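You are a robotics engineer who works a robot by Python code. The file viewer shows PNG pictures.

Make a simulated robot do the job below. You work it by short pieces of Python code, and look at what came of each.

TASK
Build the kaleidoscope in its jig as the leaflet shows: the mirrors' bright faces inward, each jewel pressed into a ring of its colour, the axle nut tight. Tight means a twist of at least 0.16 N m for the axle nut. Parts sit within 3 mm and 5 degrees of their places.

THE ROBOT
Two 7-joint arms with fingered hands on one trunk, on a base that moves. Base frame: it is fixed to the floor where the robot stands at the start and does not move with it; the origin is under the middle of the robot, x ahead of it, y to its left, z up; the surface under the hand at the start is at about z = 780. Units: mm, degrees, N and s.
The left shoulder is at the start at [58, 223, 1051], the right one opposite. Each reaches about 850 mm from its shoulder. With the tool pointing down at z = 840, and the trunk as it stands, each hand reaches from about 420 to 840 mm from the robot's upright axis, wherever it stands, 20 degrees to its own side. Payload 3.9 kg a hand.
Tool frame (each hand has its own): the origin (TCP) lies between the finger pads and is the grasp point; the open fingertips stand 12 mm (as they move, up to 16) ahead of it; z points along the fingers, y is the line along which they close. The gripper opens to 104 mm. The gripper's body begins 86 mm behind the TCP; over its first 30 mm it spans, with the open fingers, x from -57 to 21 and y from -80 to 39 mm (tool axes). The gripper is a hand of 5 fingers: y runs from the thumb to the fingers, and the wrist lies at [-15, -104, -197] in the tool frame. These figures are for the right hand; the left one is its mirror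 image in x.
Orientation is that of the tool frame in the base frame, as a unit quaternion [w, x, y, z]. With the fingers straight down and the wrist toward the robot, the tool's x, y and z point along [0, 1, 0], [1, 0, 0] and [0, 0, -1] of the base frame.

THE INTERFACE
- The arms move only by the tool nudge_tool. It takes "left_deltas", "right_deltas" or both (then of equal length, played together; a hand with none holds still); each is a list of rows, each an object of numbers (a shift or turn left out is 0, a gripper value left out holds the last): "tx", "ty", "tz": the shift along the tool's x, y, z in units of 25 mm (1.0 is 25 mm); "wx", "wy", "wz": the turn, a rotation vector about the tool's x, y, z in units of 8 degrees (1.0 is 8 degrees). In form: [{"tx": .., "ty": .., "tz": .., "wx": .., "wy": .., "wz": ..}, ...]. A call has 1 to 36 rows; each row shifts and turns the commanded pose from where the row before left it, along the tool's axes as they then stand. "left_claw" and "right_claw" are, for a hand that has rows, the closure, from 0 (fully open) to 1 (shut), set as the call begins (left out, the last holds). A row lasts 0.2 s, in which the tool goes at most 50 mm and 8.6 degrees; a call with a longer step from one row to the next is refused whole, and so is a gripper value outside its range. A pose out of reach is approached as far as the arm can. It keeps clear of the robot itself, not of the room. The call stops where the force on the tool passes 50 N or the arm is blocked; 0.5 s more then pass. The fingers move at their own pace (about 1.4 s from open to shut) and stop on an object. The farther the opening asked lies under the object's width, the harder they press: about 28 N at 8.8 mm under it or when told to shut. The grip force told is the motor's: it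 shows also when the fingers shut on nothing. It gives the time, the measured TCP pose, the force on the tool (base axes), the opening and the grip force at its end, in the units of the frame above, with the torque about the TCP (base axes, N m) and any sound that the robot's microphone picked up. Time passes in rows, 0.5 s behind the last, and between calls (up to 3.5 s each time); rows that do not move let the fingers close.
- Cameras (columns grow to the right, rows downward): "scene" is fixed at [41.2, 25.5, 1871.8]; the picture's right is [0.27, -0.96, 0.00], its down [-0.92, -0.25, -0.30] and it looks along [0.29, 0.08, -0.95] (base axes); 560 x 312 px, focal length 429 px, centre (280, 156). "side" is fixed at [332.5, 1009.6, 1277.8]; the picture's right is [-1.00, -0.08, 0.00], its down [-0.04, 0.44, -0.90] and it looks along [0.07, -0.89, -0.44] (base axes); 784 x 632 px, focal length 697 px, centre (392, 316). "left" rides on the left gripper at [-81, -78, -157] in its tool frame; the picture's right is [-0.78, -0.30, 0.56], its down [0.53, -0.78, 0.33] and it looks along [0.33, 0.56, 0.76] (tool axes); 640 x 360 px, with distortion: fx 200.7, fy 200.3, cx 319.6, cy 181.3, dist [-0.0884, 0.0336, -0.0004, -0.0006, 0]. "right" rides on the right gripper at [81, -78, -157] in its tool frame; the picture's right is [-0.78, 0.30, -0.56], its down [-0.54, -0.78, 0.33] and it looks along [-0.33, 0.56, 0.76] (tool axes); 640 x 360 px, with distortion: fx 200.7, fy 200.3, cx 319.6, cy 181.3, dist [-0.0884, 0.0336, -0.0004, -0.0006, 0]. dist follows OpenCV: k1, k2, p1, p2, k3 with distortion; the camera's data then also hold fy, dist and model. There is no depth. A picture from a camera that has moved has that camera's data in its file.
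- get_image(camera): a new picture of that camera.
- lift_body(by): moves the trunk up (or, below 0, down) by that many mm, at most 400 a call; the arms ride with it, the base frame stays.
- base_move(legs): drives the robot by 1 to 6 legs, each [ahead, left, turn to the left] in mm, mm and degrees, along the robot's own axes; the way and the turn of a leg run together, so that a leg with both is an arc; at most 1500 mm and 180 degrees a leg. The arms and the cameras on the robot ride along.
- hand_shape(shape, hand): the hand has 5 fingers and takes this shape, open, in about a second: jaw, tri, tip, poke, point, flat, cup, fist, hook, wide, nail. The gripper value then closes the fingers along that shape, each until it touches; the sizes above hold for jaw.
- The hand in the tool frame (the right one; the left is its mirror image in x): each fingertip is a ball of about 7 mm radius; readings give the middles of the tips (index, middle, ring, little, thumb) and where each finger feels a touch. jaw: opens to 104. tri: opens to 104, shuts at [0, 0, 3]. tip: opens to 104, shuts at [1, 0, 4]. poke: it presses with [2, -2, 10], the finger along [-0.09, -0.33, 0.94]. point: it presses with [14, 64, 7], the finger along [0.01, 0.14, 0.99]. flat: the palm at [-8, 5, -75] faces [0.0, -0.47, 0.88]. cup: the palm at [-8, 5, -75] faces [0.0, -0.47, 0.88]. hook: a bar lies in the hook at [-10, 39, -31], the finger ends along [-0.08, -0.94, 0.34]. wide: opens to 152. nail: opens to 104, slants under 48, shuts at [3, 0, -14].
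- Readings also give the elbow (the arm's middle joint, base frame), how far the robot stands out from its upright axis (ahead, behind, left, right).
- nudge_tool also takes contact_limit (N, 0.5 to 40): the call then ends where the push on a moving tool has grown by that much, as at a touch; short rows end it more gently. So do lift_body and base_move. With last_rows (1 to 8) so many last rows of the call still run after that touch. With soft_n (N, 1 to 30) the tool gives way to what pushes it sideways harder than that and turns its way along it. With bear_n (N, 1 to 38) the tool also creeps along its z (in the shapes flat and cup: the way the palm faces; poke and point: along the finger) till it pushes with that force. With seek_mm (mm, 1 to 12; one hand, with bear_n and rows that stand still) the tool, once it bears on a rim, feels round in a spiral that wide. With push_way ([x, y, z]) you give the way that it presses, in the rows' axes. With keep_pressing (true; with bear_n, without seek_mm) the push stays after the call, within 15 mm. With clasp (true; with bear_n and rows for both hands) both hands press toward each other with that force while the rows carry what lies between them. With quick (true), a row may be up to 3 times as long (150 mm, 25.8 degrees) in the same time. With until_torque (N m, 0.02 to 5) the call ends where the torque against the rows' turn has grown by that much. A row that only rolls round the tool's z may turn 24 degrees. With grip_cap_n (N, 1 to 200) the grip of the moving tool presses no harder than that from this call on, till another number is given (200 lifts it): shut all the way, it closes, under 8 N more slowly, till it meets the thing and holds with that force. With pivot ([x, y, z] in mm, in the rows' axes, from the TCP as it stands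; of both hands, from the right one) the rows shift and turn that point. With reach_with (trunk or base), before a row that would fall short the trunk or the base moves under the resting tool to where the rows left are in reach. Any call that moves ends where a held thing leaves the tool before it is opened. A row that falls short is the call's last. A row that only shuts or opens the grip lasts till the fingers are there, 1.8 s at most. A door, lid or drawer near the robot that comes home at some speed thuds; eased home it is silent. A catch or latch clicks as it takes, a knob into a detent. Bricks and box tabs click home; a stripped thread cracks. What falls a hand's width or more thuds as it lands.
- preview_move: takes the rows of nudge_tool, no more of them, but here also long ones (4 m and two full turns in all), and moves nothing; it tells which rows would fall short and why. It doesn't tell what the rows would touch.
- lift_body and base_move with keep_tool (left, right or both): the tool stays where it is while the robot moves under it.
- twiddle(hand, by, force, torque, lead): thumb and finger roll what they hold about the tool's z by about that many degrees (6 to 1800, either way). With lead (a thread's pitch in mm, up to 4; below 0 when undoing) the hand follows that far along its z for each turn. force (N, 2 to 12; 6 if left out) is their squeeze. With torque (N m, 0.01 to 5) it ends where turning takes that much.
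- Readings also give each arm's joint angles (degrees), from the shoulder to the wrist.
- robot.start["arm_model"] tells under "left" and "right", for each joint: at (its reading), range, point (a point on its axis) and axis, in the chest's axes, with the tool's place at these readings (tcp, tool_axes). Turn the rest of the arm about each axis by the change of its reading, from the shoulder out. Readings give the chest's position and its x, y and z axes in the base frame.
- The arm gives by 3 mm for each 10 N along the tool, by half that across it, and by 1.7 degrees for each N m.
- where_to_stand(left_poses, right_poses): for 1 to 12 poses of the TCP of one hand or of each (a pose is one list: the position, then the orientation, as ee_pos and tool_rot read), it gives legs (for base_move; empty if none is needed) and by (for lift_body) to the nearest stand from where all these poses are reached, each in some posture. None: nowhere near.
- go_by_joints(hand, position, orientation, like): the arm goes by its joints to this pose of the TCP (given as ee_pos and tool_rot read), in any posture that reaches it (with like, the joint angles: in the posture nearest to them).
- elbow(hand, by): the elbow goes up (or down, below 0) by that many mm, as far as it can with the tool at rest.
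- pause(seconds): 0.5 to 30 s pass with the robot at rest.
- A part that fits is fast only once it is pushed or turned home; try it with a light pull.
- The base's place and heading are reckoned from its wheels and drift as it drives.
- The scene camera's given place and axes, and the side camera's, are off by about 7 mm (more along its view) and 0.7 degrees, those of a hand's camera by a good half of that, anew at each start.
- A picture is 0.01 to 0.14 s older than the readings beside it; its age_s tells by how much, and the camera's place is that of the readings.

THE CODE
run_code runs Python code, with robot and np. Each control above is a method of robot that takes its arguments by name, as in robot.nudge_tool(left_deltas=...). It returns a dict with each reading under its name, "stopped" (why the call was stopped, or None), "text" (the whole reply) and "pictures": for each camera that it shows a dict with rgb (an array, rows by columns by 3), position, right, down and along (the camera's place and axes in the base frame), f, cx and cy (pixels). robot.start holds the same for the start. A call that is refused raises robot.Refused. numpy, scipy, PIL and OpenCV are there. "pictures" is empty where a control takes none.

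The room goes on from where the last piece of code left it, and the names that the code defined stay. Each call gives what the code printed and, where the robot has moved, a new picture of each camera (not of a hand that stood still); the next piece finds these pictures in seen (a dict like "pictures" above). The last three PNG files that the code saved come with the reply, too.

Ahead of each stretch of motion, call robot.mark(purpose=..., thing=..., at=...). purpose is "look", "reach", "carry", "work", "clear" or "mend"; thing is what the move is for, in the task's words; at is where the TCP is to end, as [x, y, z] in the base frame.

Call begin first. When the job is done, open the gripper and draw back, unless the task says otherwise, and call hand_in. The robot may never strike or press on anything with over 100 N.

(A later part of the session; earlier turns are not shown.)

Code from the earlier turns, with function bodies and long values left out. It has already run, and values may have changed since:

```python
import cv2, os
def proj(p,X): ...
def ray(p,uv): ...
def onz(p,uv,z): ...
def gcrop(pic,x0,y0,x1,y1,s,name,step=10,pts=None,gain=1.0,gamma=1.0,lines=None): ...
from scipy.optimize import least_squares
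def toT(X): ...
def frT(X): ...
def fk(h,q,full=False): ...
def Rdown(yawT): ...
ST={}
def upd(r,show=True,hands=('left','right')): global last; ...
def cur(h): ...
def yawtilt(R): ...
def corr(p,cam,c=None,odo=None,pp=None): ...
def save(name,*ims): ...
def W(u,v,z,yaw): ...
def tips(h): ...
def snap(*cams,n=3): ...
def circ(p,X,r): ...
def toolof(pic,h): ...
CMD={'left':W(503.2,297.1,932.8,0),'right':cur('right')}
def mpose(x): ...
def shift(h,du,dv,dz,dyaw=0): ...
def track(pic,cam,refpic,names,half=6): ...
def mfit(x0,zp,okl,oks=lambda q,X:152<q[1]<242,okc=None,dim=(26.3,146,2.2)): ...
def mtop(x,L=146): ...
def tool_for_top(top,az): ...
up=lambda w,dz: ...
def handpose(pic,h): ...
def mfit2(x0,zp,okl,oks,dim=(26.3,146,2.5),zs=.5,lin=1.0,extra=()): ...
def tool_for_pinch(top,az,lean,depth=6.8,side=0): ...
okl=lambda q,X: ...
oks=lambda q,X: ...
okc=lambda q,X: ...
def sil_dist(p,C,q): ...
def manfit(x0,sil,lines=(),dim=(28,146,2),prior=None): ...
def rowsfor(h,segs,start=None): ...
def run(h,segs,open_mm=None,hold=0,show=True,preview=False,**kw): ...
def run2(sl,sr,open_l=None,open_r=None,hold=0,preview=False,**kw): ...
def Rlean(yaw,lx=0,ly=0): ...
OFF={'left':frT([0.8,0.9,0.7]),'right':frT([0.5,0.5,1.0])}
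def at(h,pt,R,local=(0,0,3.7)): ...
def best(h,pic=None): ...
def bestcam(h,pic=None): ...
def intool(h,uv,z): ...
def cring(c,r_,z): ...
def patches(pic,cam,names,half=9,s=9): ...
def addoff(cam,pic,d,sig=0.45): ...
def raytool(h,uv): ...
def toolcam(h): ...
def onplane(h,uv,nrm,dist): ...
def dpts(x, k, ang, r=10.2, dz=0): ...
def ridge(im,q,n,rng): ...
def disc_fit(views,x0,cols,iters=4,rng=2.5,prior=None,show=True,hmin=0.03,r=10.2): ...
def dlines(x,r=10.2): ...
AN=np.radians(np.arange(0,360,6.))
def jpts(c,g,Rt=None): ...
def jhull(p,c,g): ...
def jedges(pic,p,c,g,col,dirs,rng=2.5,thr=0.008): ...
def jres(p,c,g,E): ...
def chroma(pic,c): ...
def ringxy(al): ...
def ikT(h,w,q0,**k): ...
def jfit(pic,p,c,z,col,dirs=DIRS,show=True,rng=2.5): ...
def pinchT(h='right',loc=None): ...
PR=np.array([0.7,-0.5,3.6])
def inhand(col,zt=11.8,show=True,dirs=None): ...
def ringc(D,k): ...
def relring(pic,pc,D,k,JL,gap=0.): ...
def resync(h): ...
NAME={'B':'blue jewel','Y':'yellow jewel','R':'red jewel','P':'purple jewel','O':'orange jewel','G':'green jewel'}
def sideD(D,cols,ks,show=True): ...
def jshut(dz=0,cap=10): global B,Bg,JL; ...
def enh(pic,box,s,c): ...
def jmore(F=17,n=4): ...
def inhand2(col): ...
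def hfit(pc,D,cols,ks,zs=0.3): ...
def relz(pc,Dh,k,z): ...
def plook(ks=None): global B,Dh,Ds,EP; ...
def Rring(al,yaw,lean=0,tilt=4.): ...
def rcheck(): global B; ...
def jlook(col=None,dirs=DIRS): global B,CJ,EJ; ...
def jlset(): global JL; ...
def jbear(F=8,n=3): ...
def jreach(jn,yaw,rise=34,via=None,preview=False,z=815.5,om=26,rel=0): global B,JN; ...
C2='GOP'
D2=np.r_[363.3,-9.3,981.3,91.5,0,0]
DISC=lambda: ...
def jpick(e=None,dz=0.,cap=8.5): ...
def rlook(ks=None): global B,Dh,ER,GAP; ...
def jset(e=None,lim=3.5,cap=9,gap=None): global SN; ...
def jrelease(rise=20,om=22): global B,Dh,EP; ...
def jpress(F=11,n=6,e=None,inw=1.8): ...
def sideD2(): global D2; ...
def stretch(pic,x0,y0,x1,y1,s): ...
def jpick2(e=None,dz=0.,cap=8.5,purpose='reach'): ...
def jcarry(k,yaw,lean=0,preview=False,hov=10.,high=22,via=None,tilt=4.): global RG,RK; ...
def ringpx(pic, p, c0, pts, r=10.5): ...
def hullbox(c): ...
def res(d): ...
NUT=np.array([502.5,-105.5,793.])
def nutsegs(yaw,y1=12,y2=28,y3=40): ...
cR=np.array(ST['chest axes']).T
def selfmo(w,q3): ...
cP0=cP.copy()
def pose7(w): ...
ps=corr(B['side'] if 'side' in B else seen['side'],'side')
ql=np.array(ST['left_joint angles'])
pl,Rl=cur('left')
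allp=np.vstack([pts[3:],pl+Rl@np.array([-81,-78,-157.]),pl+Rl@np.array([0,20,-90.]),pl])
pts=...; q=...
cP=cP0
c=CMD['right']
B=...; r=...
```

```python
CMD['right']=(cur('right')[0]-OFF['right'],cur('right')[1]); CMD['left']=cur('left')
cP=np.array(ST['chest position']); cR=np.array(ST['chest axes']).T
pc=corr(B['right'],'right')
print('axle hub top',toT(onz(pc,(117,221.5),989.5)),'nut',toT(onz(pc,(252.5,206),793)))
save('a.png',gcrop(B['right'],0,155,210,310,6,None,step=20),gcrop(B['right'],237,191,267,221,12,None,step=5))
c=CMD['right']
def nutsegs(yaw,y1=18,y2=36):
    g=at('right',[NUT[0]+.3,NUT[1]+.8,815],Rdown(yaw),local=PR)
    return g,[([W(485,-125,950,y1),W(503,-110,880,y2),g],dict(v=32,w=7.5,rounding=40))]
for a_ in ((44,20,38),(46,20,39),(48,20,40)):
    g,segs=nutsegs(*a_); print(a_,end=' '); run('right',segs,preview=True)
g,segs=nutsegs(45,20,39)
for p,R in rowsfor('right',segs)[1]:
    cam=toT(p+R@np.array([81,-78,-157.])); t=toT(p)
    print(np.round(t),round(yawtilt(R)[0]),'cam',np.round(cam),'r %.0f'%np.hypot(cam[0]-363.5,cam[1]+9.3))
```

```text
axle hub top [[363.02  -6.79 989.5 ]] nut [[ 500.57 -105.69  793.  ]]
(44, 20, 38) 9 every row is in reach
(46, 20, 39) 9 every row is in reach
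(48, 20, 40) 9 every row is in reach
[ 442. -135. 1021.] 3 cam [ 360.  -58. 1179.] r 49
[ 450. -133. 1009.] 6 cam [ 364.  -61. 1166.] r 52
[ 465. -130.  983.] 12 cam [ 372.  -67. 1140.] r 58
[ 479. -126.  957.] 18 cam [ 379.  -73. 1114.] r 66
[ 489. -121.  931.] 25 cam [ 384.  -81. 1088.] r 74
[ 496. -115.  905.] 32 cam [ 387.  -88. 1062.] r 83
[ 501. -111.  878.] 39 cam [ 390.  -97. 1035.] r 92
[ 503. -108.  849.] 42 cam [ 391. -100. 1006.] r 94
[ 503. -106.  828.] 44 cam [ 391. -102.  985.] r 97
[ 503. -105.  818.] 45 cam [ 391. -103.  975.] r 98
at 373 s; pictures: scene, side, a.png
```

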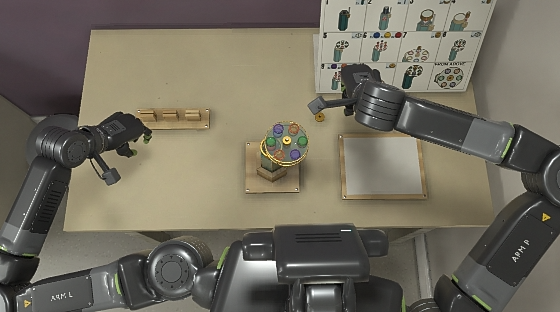

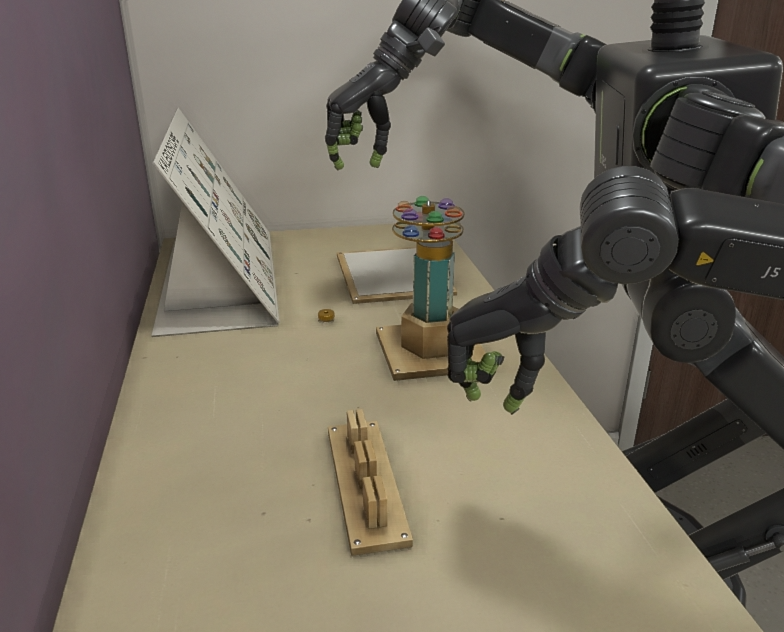

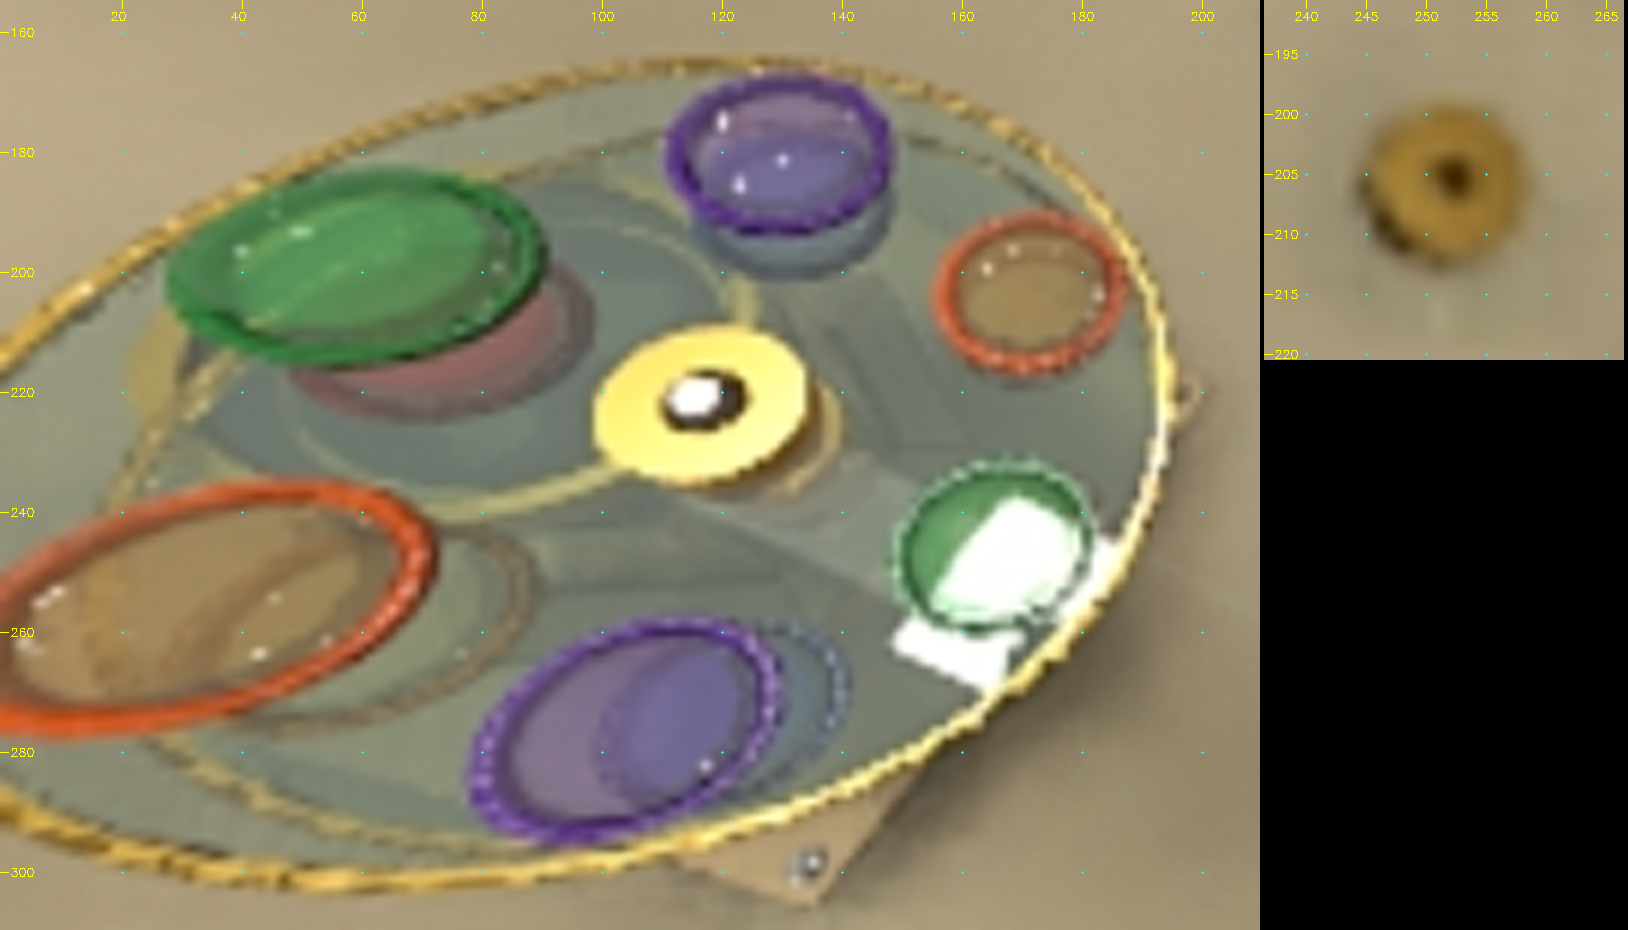

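```python
NUT=np.array([501.0,-105.9,793.])
g,segs=nutsegs(46,21,40)
robot.mark(purpose='reach',thing='axle nut',at=list(g[0]))
r=run('right',segs)
B=snap('right','side','scene',n=6); pc=bestcam('right'); tp=tips('right')
print(pinchT(),ST['right_fingertips'],ST['chest position'])
a=gcrop(B['right'],270,175,350,260,9,None,lines=[circ(pc,tp[0],6.3),circ(pc,tp[4],7.7)],gamma=0.9,step=10)
b=gcrop(B['side'],295,270,360,335,12,None,gamma=0.8)
save('a.png',a,b)
```

```text
t 375.6 stopped: None
  right T [ 502.62 -106.77  818.8 ] yaw 46.1 tilt [-0.01 -0.26] F [ 0.6   0.66 -0.7 ] M [0.0, 0.0, -0.01] open 39.0 grip 0.1
     q [93.0, 19.9, -101.5, 88.8, -99.8, 41.2, -168.2] elbowT [ 247. -417. 1084.]
  > right joints allow a turn about the tool's z of: [160.0, 0.0]
   err T [ 0.97 -1.05  1.2 ] rot [ 0.19 -0.17 -0.06] rows 9
[ 501.35 -106.5   814.55] [[-0.7, 26.4, 4.5], [-8.5, -3.3, -46.2], [-25.6, -6.7, -55.2], [-37.2, -8.3, -61.1], [-0.1, -26.5, 3.0]] [-0.6, -20.1, 1107.0]
at 376 s; pictures: scene, right, side, a.png
```

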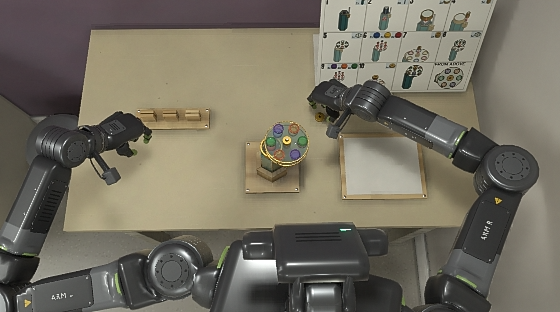

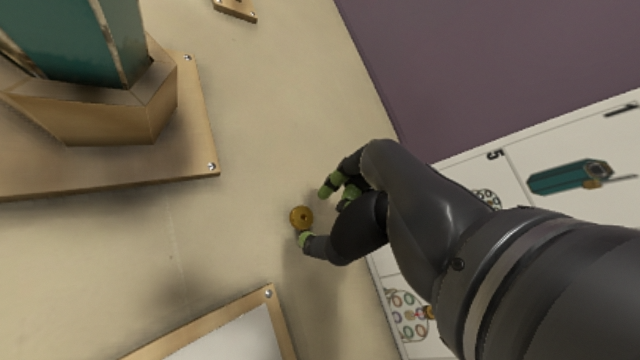

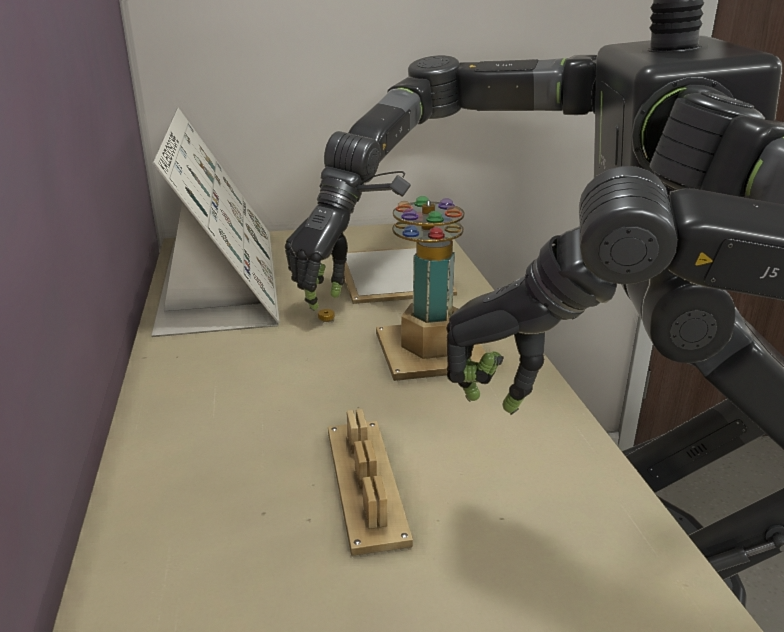

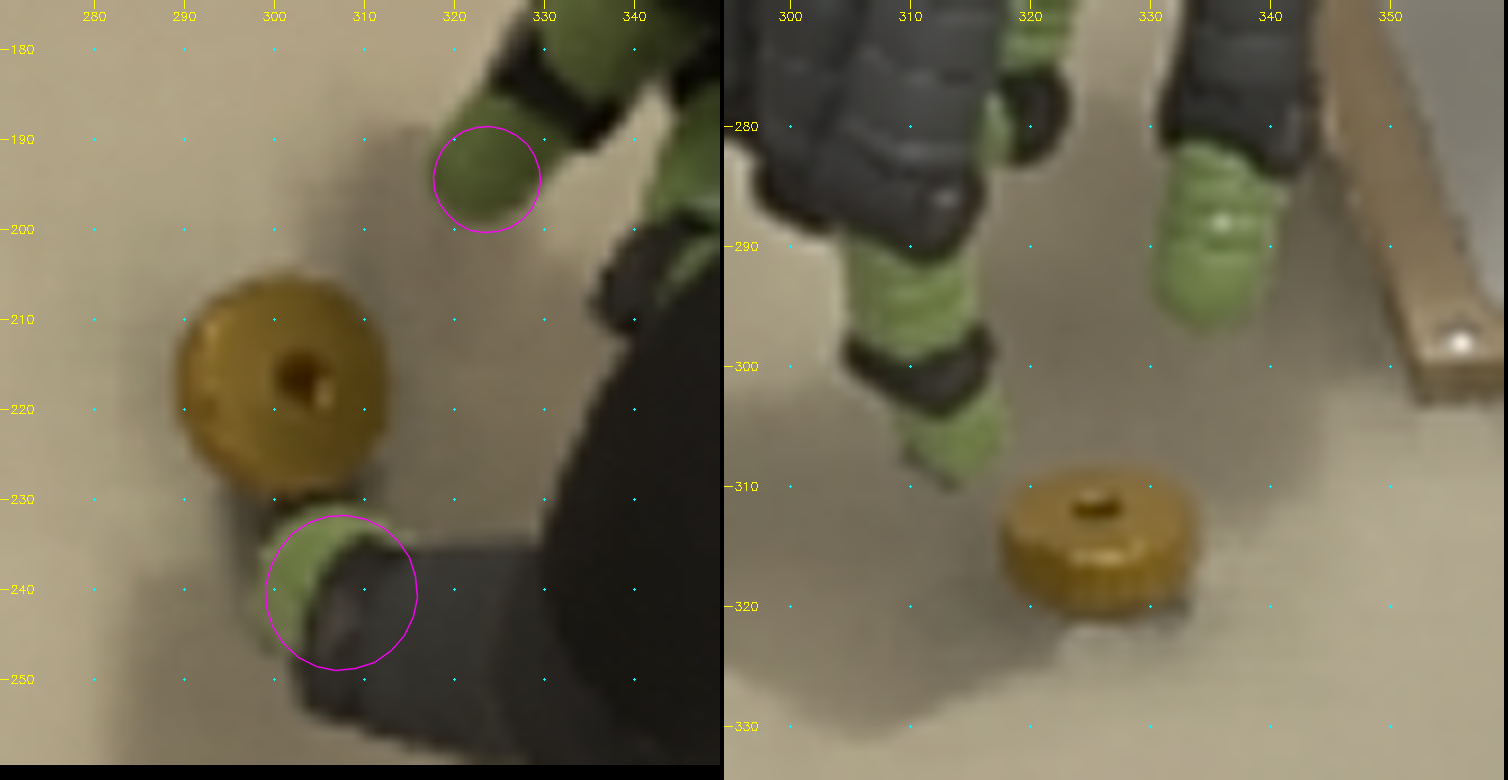

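```python
ps=corr(B['side'],'side')
def cyl(p,c,R_,H,ch=1.0):
    P=np.vstack([np.c_[a*np.cos(AN),a*np.sin(AN),np.full(len(AN),h)] for a,h in((R_-ch,0),(R_,ch),(R_,H-ch),(R_-ch,H))])+np.array(c)
    q=proj(p,frT(P)); h=cv2.convexHull(q.astype(np.float32))[:,0]; return np.vstack([h,h[:1]])
def ring(p,c,r): return proj(p,frT(np.c_[np.cos(np.r_[AN,0])*r,np.sin(np.r_[AN,0])*r,0*np.r_[AN,0]]+np.array(c)))
for H in (11,12,13):
    print(H,toT(onz(pc,(303.3,216.8),780.3+H)),toT(onz(ps,(325.6,311.7),780.3+H)))
H=12.; ch_=toT(onz(pc,(303.3,216.8),780.3+H))[0]; cs_=toT(onz(ps,(325.6,311.7),780.3+H))[0]
a=gcrop(B['right'],282,197,322,237,18,None,lines=[cyl(pc,ch_-[0,0,H],13.7,H),ring(pc,ch_,3.2)],gamma=0.8,step=0)
b=gcrop(B['side'],311,300,341,330,24,None,lines=[cyl(ps,cs_-[0,0,H],13.7,H),ring(ps,cs_,3.2)],gamma=0.8,step=0)
save('a.png',a,b)
P=pinchT(loc=np.array([0.2,-0.2,3.6])); print(P,ch_-P)
run('right',[([shift('right',0,0,-28,-1.5)],dict(n=6,ease=False))],preview=True)
```

```text
11 [[ 503.07 -103.44  791.3 ]] [[ 502.43 -109.95  791.3 ]]
12 [[ 502.45 -103.48  792.3 ]] [[ 502.61 -107.91  792.3 ]]
13 [[ 501.83 -103.51  793.3 ]] [[ 502.79 -105.87  793.3 ]]
[ 501.91 -106.63  814.55] [  0.53   3.16 -22.25]
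6 every row is in reach
at 376 s; pictures: scene, side, a.png
```

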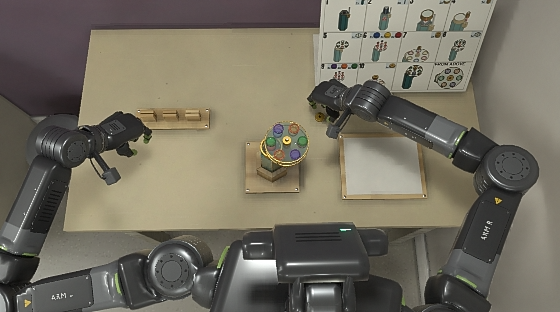

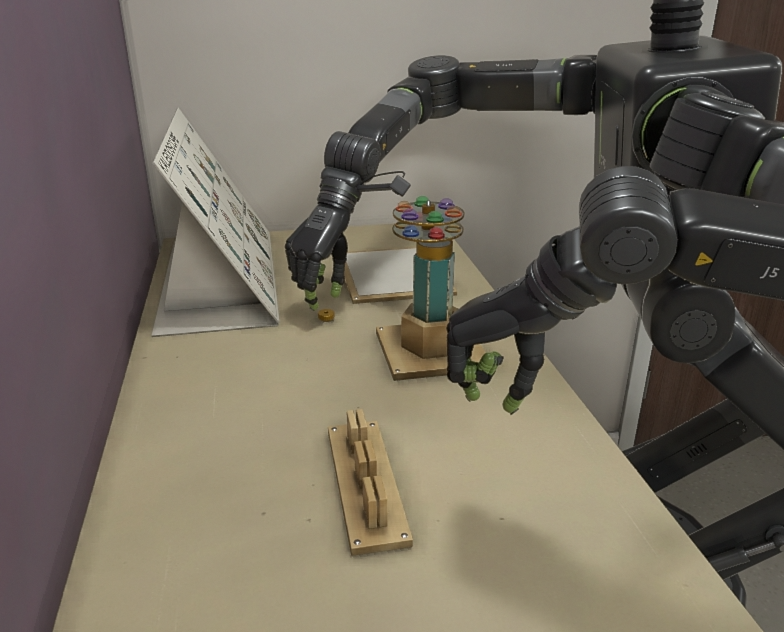

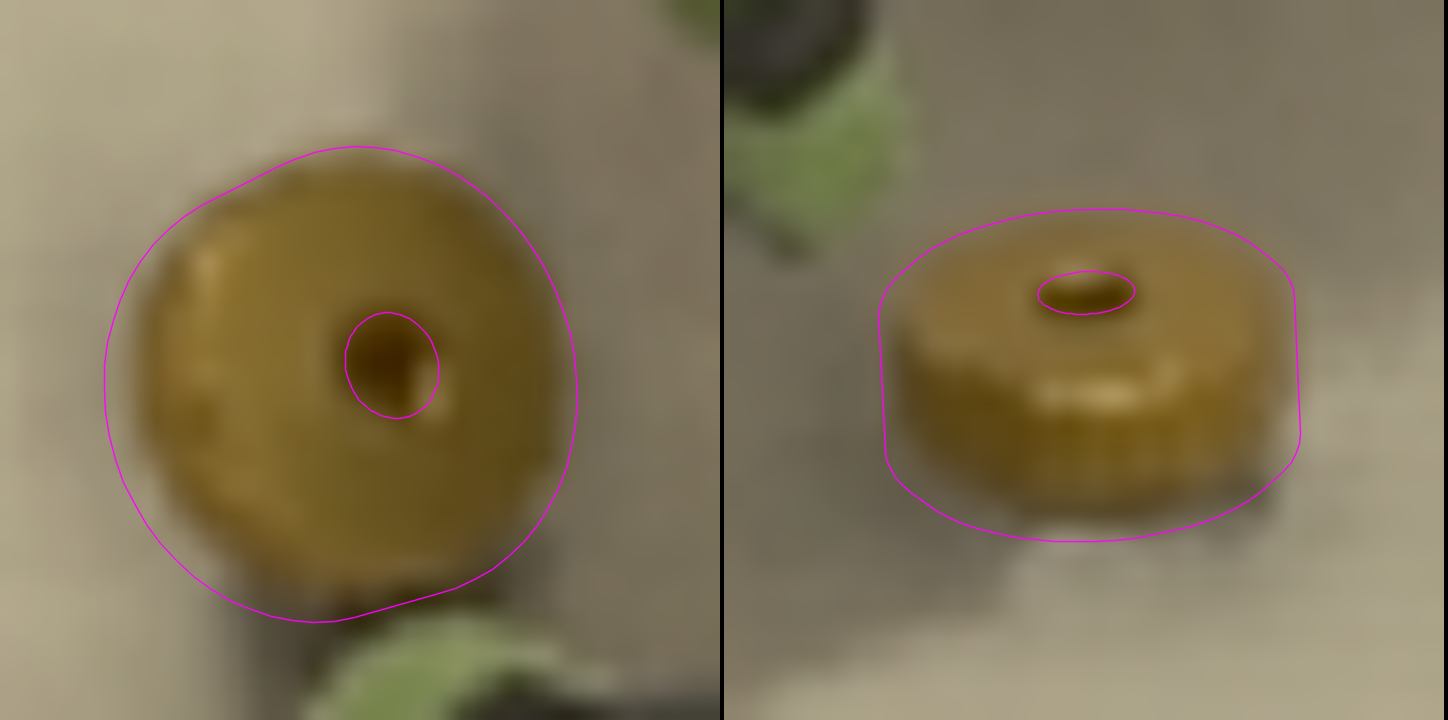

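```python
e=np.array([0.9,3.1]); d=pinchT()[2]-788.7
robot.mark(purpose='reach',thing='axle nut',at=list(frT([503,-103.4,792])))
r=run('right',[([shift('right',e[0],e[1],-(d-14),-.5),shift('right',e[0],e[1],-(d-4),-1)],dict(n=4,ease=False)),([shift('right',e[0],e[1],-(d+5),-1)],dict(n=7,ease=False))],contact_limit=1.5)
z=toT(cur('right')[0])[2]
if r['stopped'] is not None and z<795.5:
    r=run('right',[([shift('right',0,0,0.2)],dict(n=1))],hold=2,open_mm=0,grip_cap_n=9)
print(ST['right_fingertips'])
B=snap('right','side',n=6); pc=bestcam('right'); tp=tips('right')
a=gcrop(B['right'],285,185,340,240,13,None,gamma=0.8,step=5)
b=gcrop(B['side'],305,295,345,330,20,None,gamma=0.8,step=5)
save('a.png',a,b)
```

```text
t 378.2 stopped: stopped in row 10 (right hand): the force on the tool changed by as much as was asked; the commanded pose now lies on the row's line, as far along as the tool got
  right T [ 503.87 -103.38  791.4 ] yaw 45.0 tilt [-0.2   0.12] F [-1.23  0.44 -0.3 ] M [0.03, 0.01, 0.02] open 39.2 grip 0.0
     q [90.4, 18.8, -102.6, 87.1, -102.9, 39.0, -166.3] elbowT [ 252. -415. 1065.]
  > right joints allow a turn about the tool's z of: [150.0, 0.0]
  > stopped in row 10 (right hand): the force on the tool changed by as much as was asked; the commanded pose now lies on the row's line, as far along as the tool got
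   err T [ 1.32 -0.76  4.65] rot [ 0.06  0.22 -0.  ] rows 11
t 380.3 stopped: None
  right T [ 503.59 -102.89  791.4 ] yaw 45.0 tilt [-0.26  0.02] F [ 0.36 -0.2   1.2 ] M [0.03, 0.0, 0.0] open 18.9 grip 8.6
     q [90.4, 18.8, -102.6, 87.2, -103.1, 39.1, -166.0] elbowT [ 253. -414. 1069.]
  > left_mean force: [0.02, -0.02, 0.32]
  > right_mean force: [0.0, 0.17, 0.54]
  > right_touch: [[-0.2, 11.4, 3.3], -, -, -, [1.0, -13.3, 3.1]]
  > right joints allow a turn about the tool's z of: [150.0, 0.0]
   err T [ 1.04 -0.26 -0.2 ] rot [ 0.17  0.19 -0.  ] rows 3
[[0.1, 16.5, 3.5], [-8.3, -2.3, -55.5], [-25.2, -5.6, -63.3], [-35.2, -6.8, -68.1], [-0.1, -17.6, 2.9]]
at 380 s; pictures: scene, right, side, a.png
```

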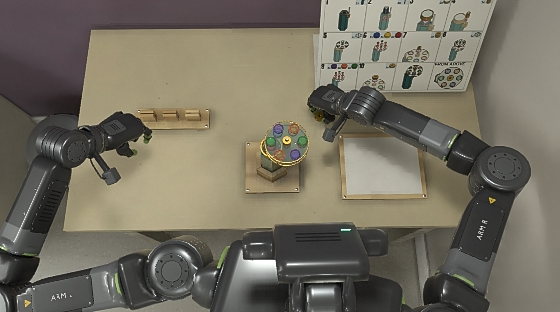

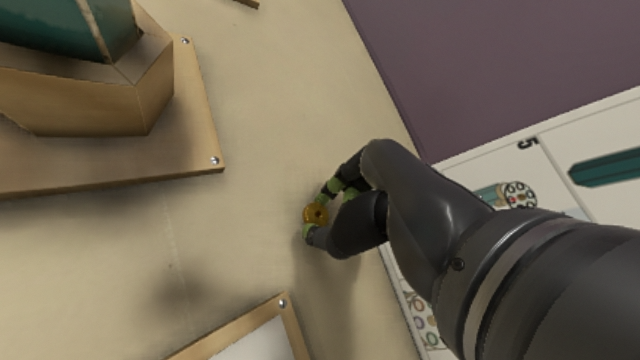

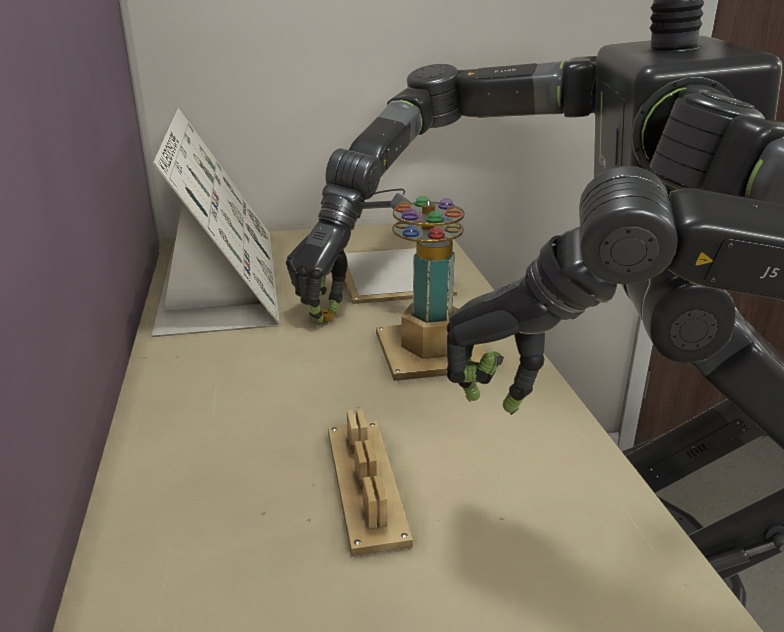

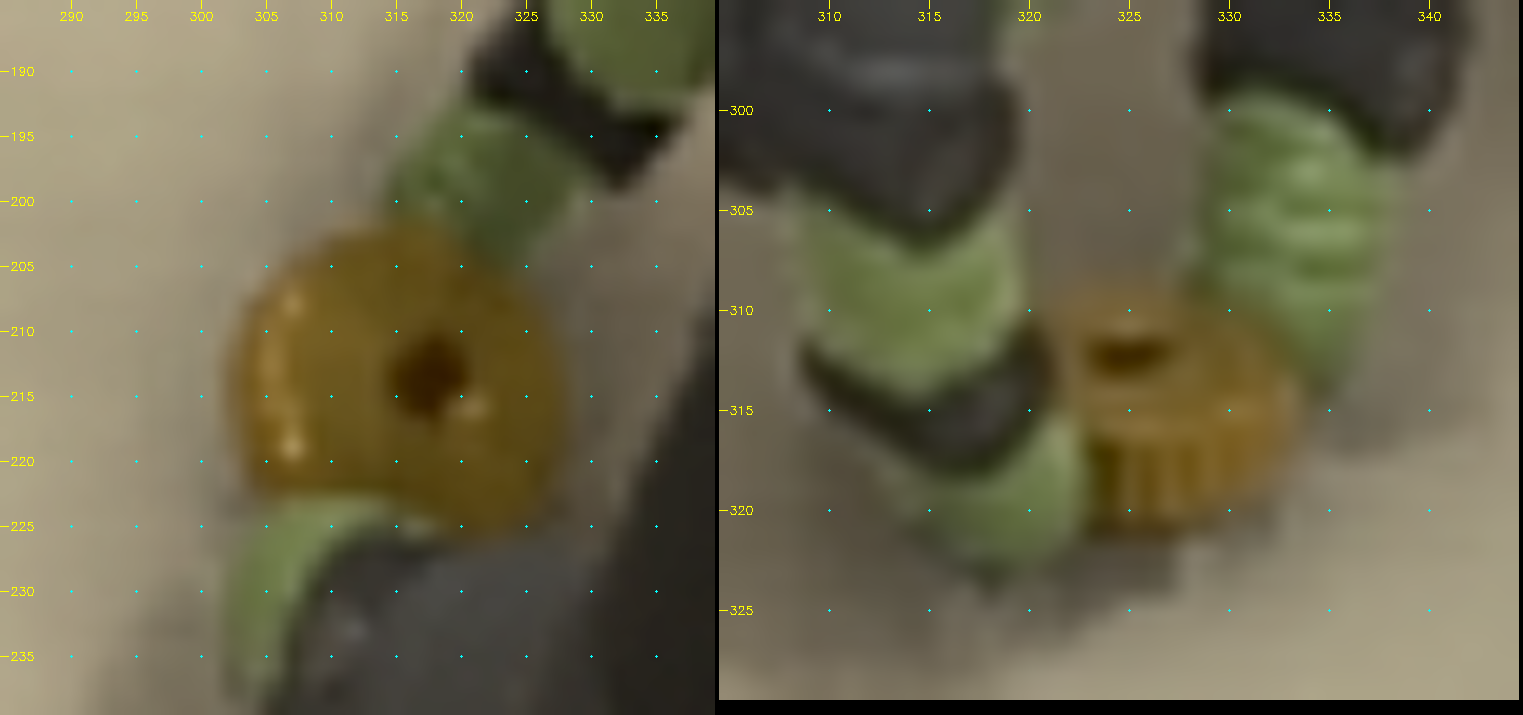

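```python
for zt in (-1,0,1,2): print(zt,intool('right',(318.2,213.7),zt))
NL=np.array([0.4,-0.6,11.3])   # nut's bottom centre in the tool frame
AX=np.array([364.5,-7.5,995.5])
c=CMD['right']
g=at('right',AX+[0,0,9],Rdown(10),local=NL)
segs=[([up(c,8)],dict(n=1)),([up(c,45),W(492,-112,915,37),W(450,-80,1030,24),W(385,-25,1042,13),up(g,12),g],dict(v=32,w=6,rounding=45))]
run('right',segs,preview=True)
for p,R in rowsfor('right',segs)[1]:
    cam=toT(p+R@np.array([81,-78,-157.])); t=toT(p); th=toT(p+R@np.array([0,-40,-25.]))
    print(np.round(t),round(yawtilt(R)[0]),'r %.0f'%np.hypot(t[0]-363.5,t[1]+9.3),'cam',np.round(cam),'r %.0f'%np.hypot(cam[0]-363.5,cam[1]+9.3),'thumb r %.0f z %.0f'%(np.hypot(th[0]-363.5,th[1]+9.3),th[2]))
```

```text
-1 (array([-397.24,  419.39,  791.38]), array([1077.69,  -87.09,   -1.  ]))
0 (array([-396.74,  418.86,  790.38]), array([1076.97,  -87.11,    0.  ]))
1 (array([-396.24,  418.33,  789.39]), array([1076.24,  -87.13,    1.  ]))
2 (array([-395.74,  417.81,  788.39]), array([1075.52,  -87.15,    2.  ]))
15 every row is in reach
[ 503. -103.  792.] 45 r 167 cam [ 390. -101.  949.] r 95 thumb r 164 z 817
[ 503. -103.  800.] 45 r 167 cam [ 390. -101.  957.] r 95 thumb r 164 z 825
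[ 503. -103.  814.] 45 r 167 cam [ 390. -101.  971.] r 95 thumb r 164 z 839
[ 501. -104.  844.] 44 r 167 cam [ 389. -100. 1001.] r 94 thumb r 164 z 869
[ 498. -107.  873.] 41 r 166 cam [ 386.  -98. 1030.] r 91 thumb r 162 z 898
[ 493. -109.  902.] 38 r 163 cam [ 381.  -94. 1059.] r 86 thumb r 158 z 927
[ 486. -107.  930.] 35 r 156 cam [ 375.  -86. 1087.] r 77 thumb r 150 z 955
[ 477. -100.  957.] 32 r 145 cam [ 367.  -73. 1114.] r 64 thumb r 138 z 982
[467. -93. 984.] 29 r 133 cam [ 359.  -60. 1141.] r 51 thumb r 124 z 1009
[ 456.  -84. 1009.] 26 r 119 cam [ 350.  -46. 1166.] r 39 thumb r 108 z 1034
[ 441.  -72. 1026.] 23 r 99 cam [ 337.  -28. 1183.] r 32 thumb r 88 z 1051
[ 421.  -56. 1035.] 19 r 74 cam [ 321.   -5. 1192.] r 43 thumb r 63 z 1060
[ 399.  -37. 1039.] 15 r 45 cam [ 302.   21. 1196.] r 68 thumb r 38 z 1064
[ 377.  -19. 1036.] 12 r 17 cam [ 284.   44. 1193.] r 96 thumb r 31 z 1061
[ 365.   -9. 1025.] 10 r 2 cam [ 274.   57. 1182.] r 111 thumb r 38 z 1050
[ 365.   -8. 1015.] 10 r 2 cam [ 274.   58. 1172.] r 112 thumb r 39 z 1040
at 380 s; pictures: scene, side
```

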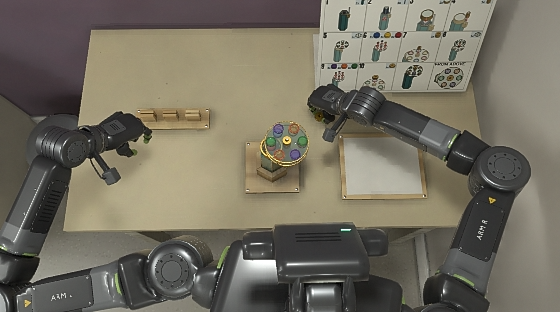

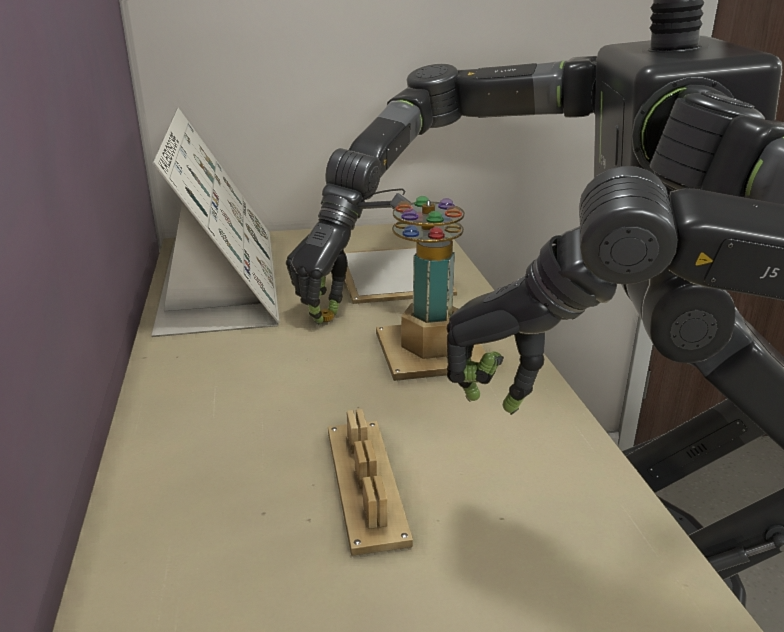

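```python
Bn=B; pcn=pc; pn,Rn=best('right')
def intool2(pc,pose,uv,z):
    p,R=pose; o=R.T@(pc['position']-p); d=R.T@ray(pc,uv)[0]; return o+d*(z-o[2])/d[2]
for zt in (-1,0,1,2): print(zt,intool2(pcn,(pn,Rn),(318.2,213.7),zt))
robot.mark(purpose='carry',thing='axle nut',at=list(g[0]-[0,0,11]))
r=run('right',segs); print(ST['right_fingertips'],ST['chest position'])
B=snap('right','side',n=8); pc=corr(B['right'],'right'); ps=corr(B['side'],'side')
a=gcrop(B['right'],280,185,340,245,13,None,gamma=0.8,step=5)
b=gcrop(B['side'],406,172,452,216,18,None,gamma=0.8,step=5)
save('a.png',a,b)
```

```text
-1 [-0.17  1.05 -1.  ]
0 [-0.68  1.58  0.  ]
1 [-1.18  2.11  1.  ]
2 [-1.68  2.63  2.  ]
t 384.4 stopped: None
  right T [ 365.39   -9.08 1016.6 ] yaw 10.1 tilt [-0.25 -0.07] F [-0.24  0.27 -0.5 ] M [0.02, 0.03, 0.02] open 19.0 grip 9.0
     q [124.5, 7.2, -92.5, 115.1, -100.9, 75.1, -92.4] elbowT [ 241. -344. 1262.]
  > right_touch: [[-0.5, 10.7, 4.3], -, -, -, [1.1, -11.4, 2.6]]
  > right joints allow a turn about the tool's z of: [80.0, -60.0]
   err T [ 0.73 -0.79  1.8 ] rot [ 0.25 -0.03 -0.12] rows 15
[[0.1, 16.5, 3.5], [-8.3, -1.8, -58.2], [-24.7, -5.3, -65.7], [-36.7, -4.5, -71.3], [1.0, -19.1, 2.7]] [-1.6, -18.9, 1108.4]
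at 384 s; pictures: scene, right, side, a.png
```

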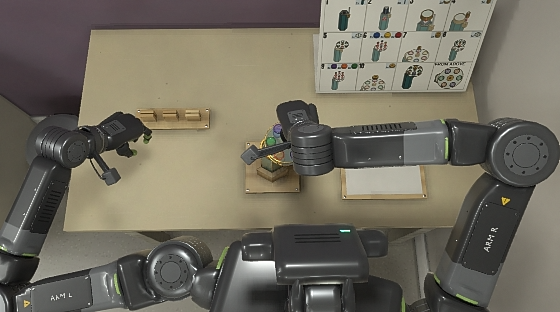

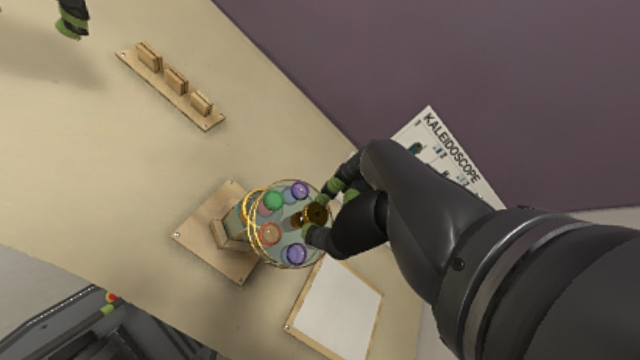

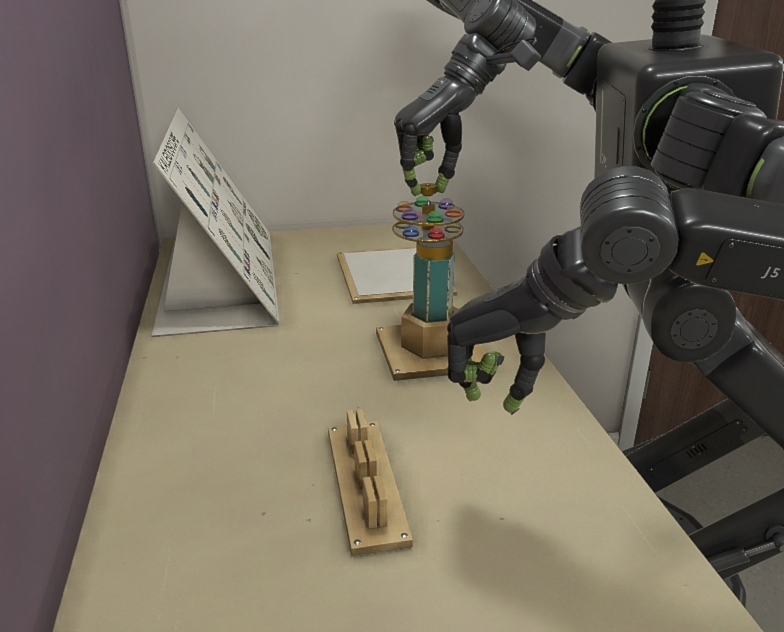

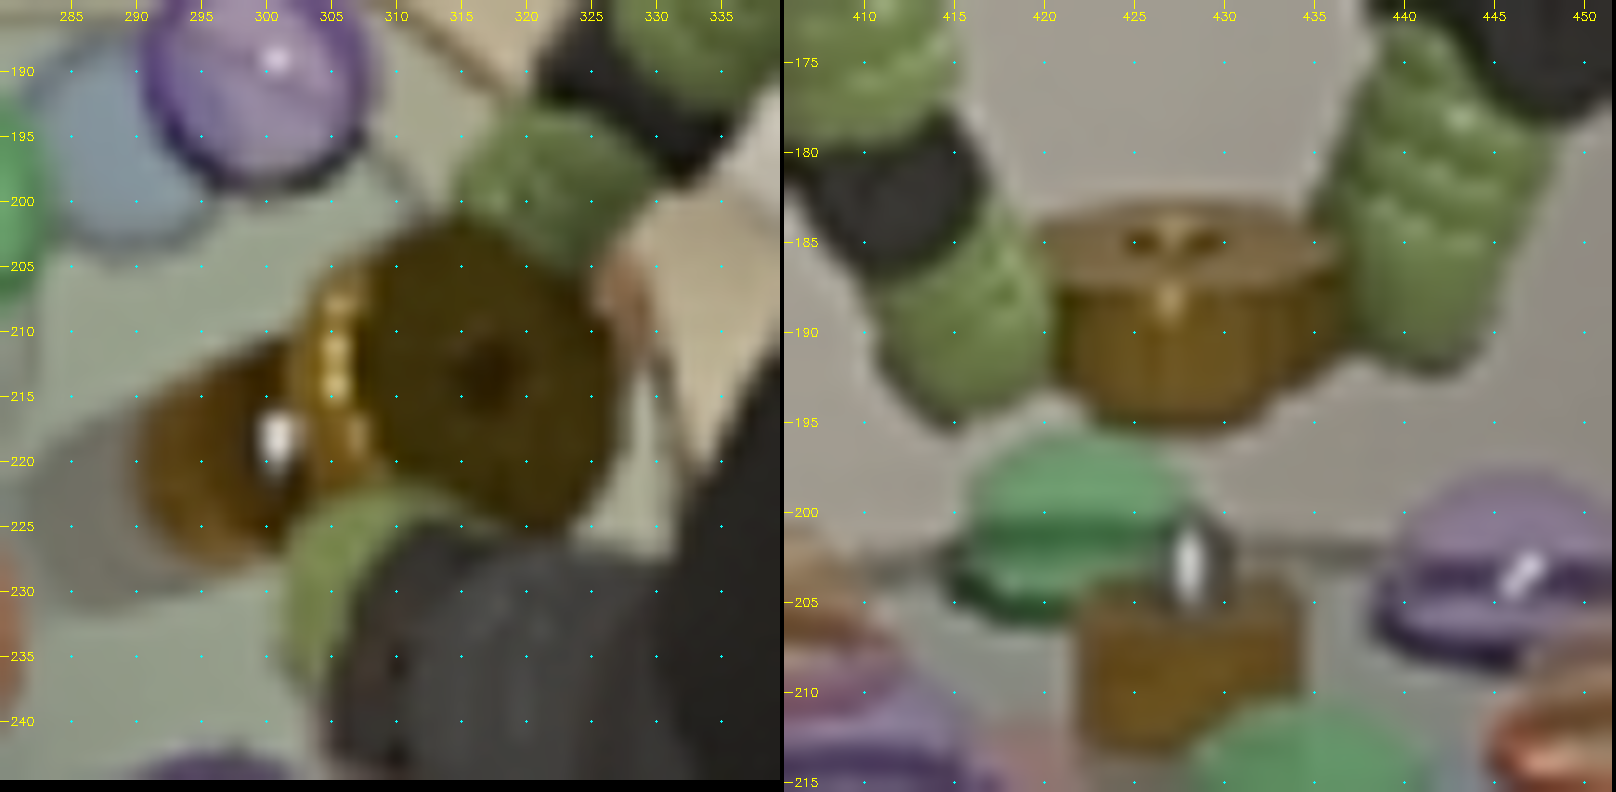

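```python
Dh=hfit(pc,D2,C2,[0,1,2,5])
pose=toolof(B['right'],'right')
NT=intool2(pc,pose,(317.4,213.3),-1.); Nh=toT(pose[0]+pose[1]@NT); print(NT,Nh)
qd=proj(pc,frT(Dh[:3]))[0]; print(qd)
hubS=toT(onz(ps,(428.2,205.0),989.5))[0]; print('hub side',hubS)
hubS=np.array([363.0,-9.3,989.5]); print(proj(ps,frT(hubS)),proj(ps,frT(hubS+[0,0,6])))
def res(d):   # d = hub top centre - nut top centre
    a=proj(pc,frT(Nh+d-[0,0,8.2]))[0]-qd
    b=(proj(ps,frT(hubS))[0]-proj(ps,frT(hubS-d))[0])-(np.array([428.2,204.9])-np.array([427.2,185.1]))
    return np.r_[a/.5,b/.3]
s=least_squares(res,[0,0,-28]); print(s.x,s.fun); d=s.x
a=gcrop(B['right'],255,170,345,270,9,None,gamma=0.7,step=0,lines=[proj(pc,l) for l in dlines(Dh,10.6)]+[ring(pc,Nh+d,9.4),ring(pc,Nh+d-[0,0,9.5],9.4),ring(pc,Nh+d,2.5),ring(pc,Nh+d+[0,0,6],2.5),ring(pc,Nh,12.8),ring(pc,Nh,3.2)])
save('a.png',a)
```

```text
disc [366.91  -9.41 976.74  90.69   0.42  -2.95] [(1, 21), (5, 13)] rms 0.338248569850901
[ 0.79  0.96 -1.  ] [ 366.64   -9.91 1017.82]
[297.38 220.51]
hub side [364.17  -9.7  989.5 ]
[[429.1  205.04]] [[429.21 200.79]]
[ -1.85   1.95 -27.42] [ 0.8  -0.44  0.58  0.36]
at 384 s; pictures: a.png
```

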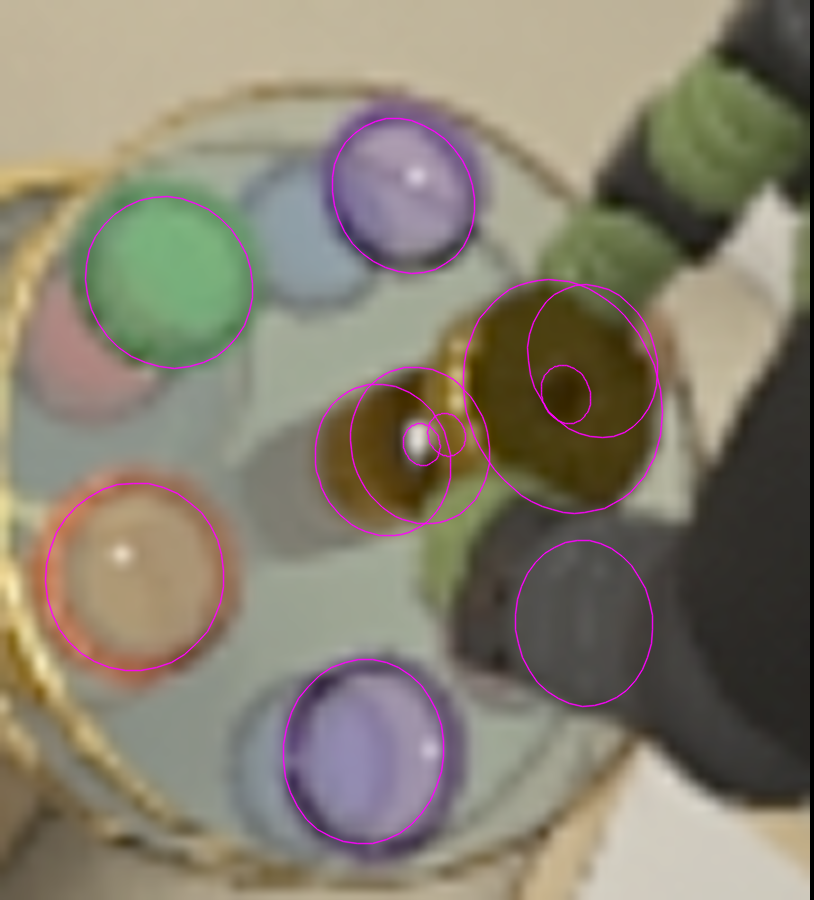

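```python
def nlook(n=8):
    global B,pc,ps
    B=snap('right','side',n=n); pc=corr(B['right'],'right'); ps=corr(B['side'],'side')
    a=gcrop(B['right'],285,190,340,240,14,None,gamma=0.7,step=5)
    b=gcrop(B['side'],406,180,452,219,18,None,gamma=0.8,step=5)
    save('a.png',a,b)
robot.mark(purpose='carry',thing='axle nut',at=list(CMD['right'][0]+frT([-1.8,1.9,-11])))
r=run('right',[([shift('right',-1.75,1.9,-4.5)],dict(n=2,ease=False)),([shift('right',-1.75,1.9,-16.5)],dict(n=10,ease=False))],contact_limit=2)
nlook()
```

```text
t 386.7 stopped: stopped in row 9 (right hand): the force on the tool changed by as much as was asked; the commanded pose now lies on the row's line, as far along as the tool got
  right T [ 363.53   -6.8  1007.8 ] yaw 10.1 tilt [-0.25 -0.07] F [ 0.1  -0.75  0.5 ] M [0.02, -0.02, 0.01] open 19.1 grip 9.1
     q [123.7, 6.6, -93.3, 115.7, -102.3, 74.8, -91.0] elbowT [ 248. -340. 1258.]
  > right_touch: [[-0.4, 12.4, 4.0], -, -, -, [1.1, -13.7, 3.2]]
  > right joints allow a turn about the tool's z of: [90.0, -60.0]
  > stopped in row 9 (right hand): the force on the tool changed by as much as was asked; the commanded pose now lies on the row's line, as far along as the tool got
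   err T [ 0.62 -0.41  9.5 ] rot [ 0.25 -0.03 -0.12] rows 12
at 387 s; pictures: scene, right, side, a.png
```

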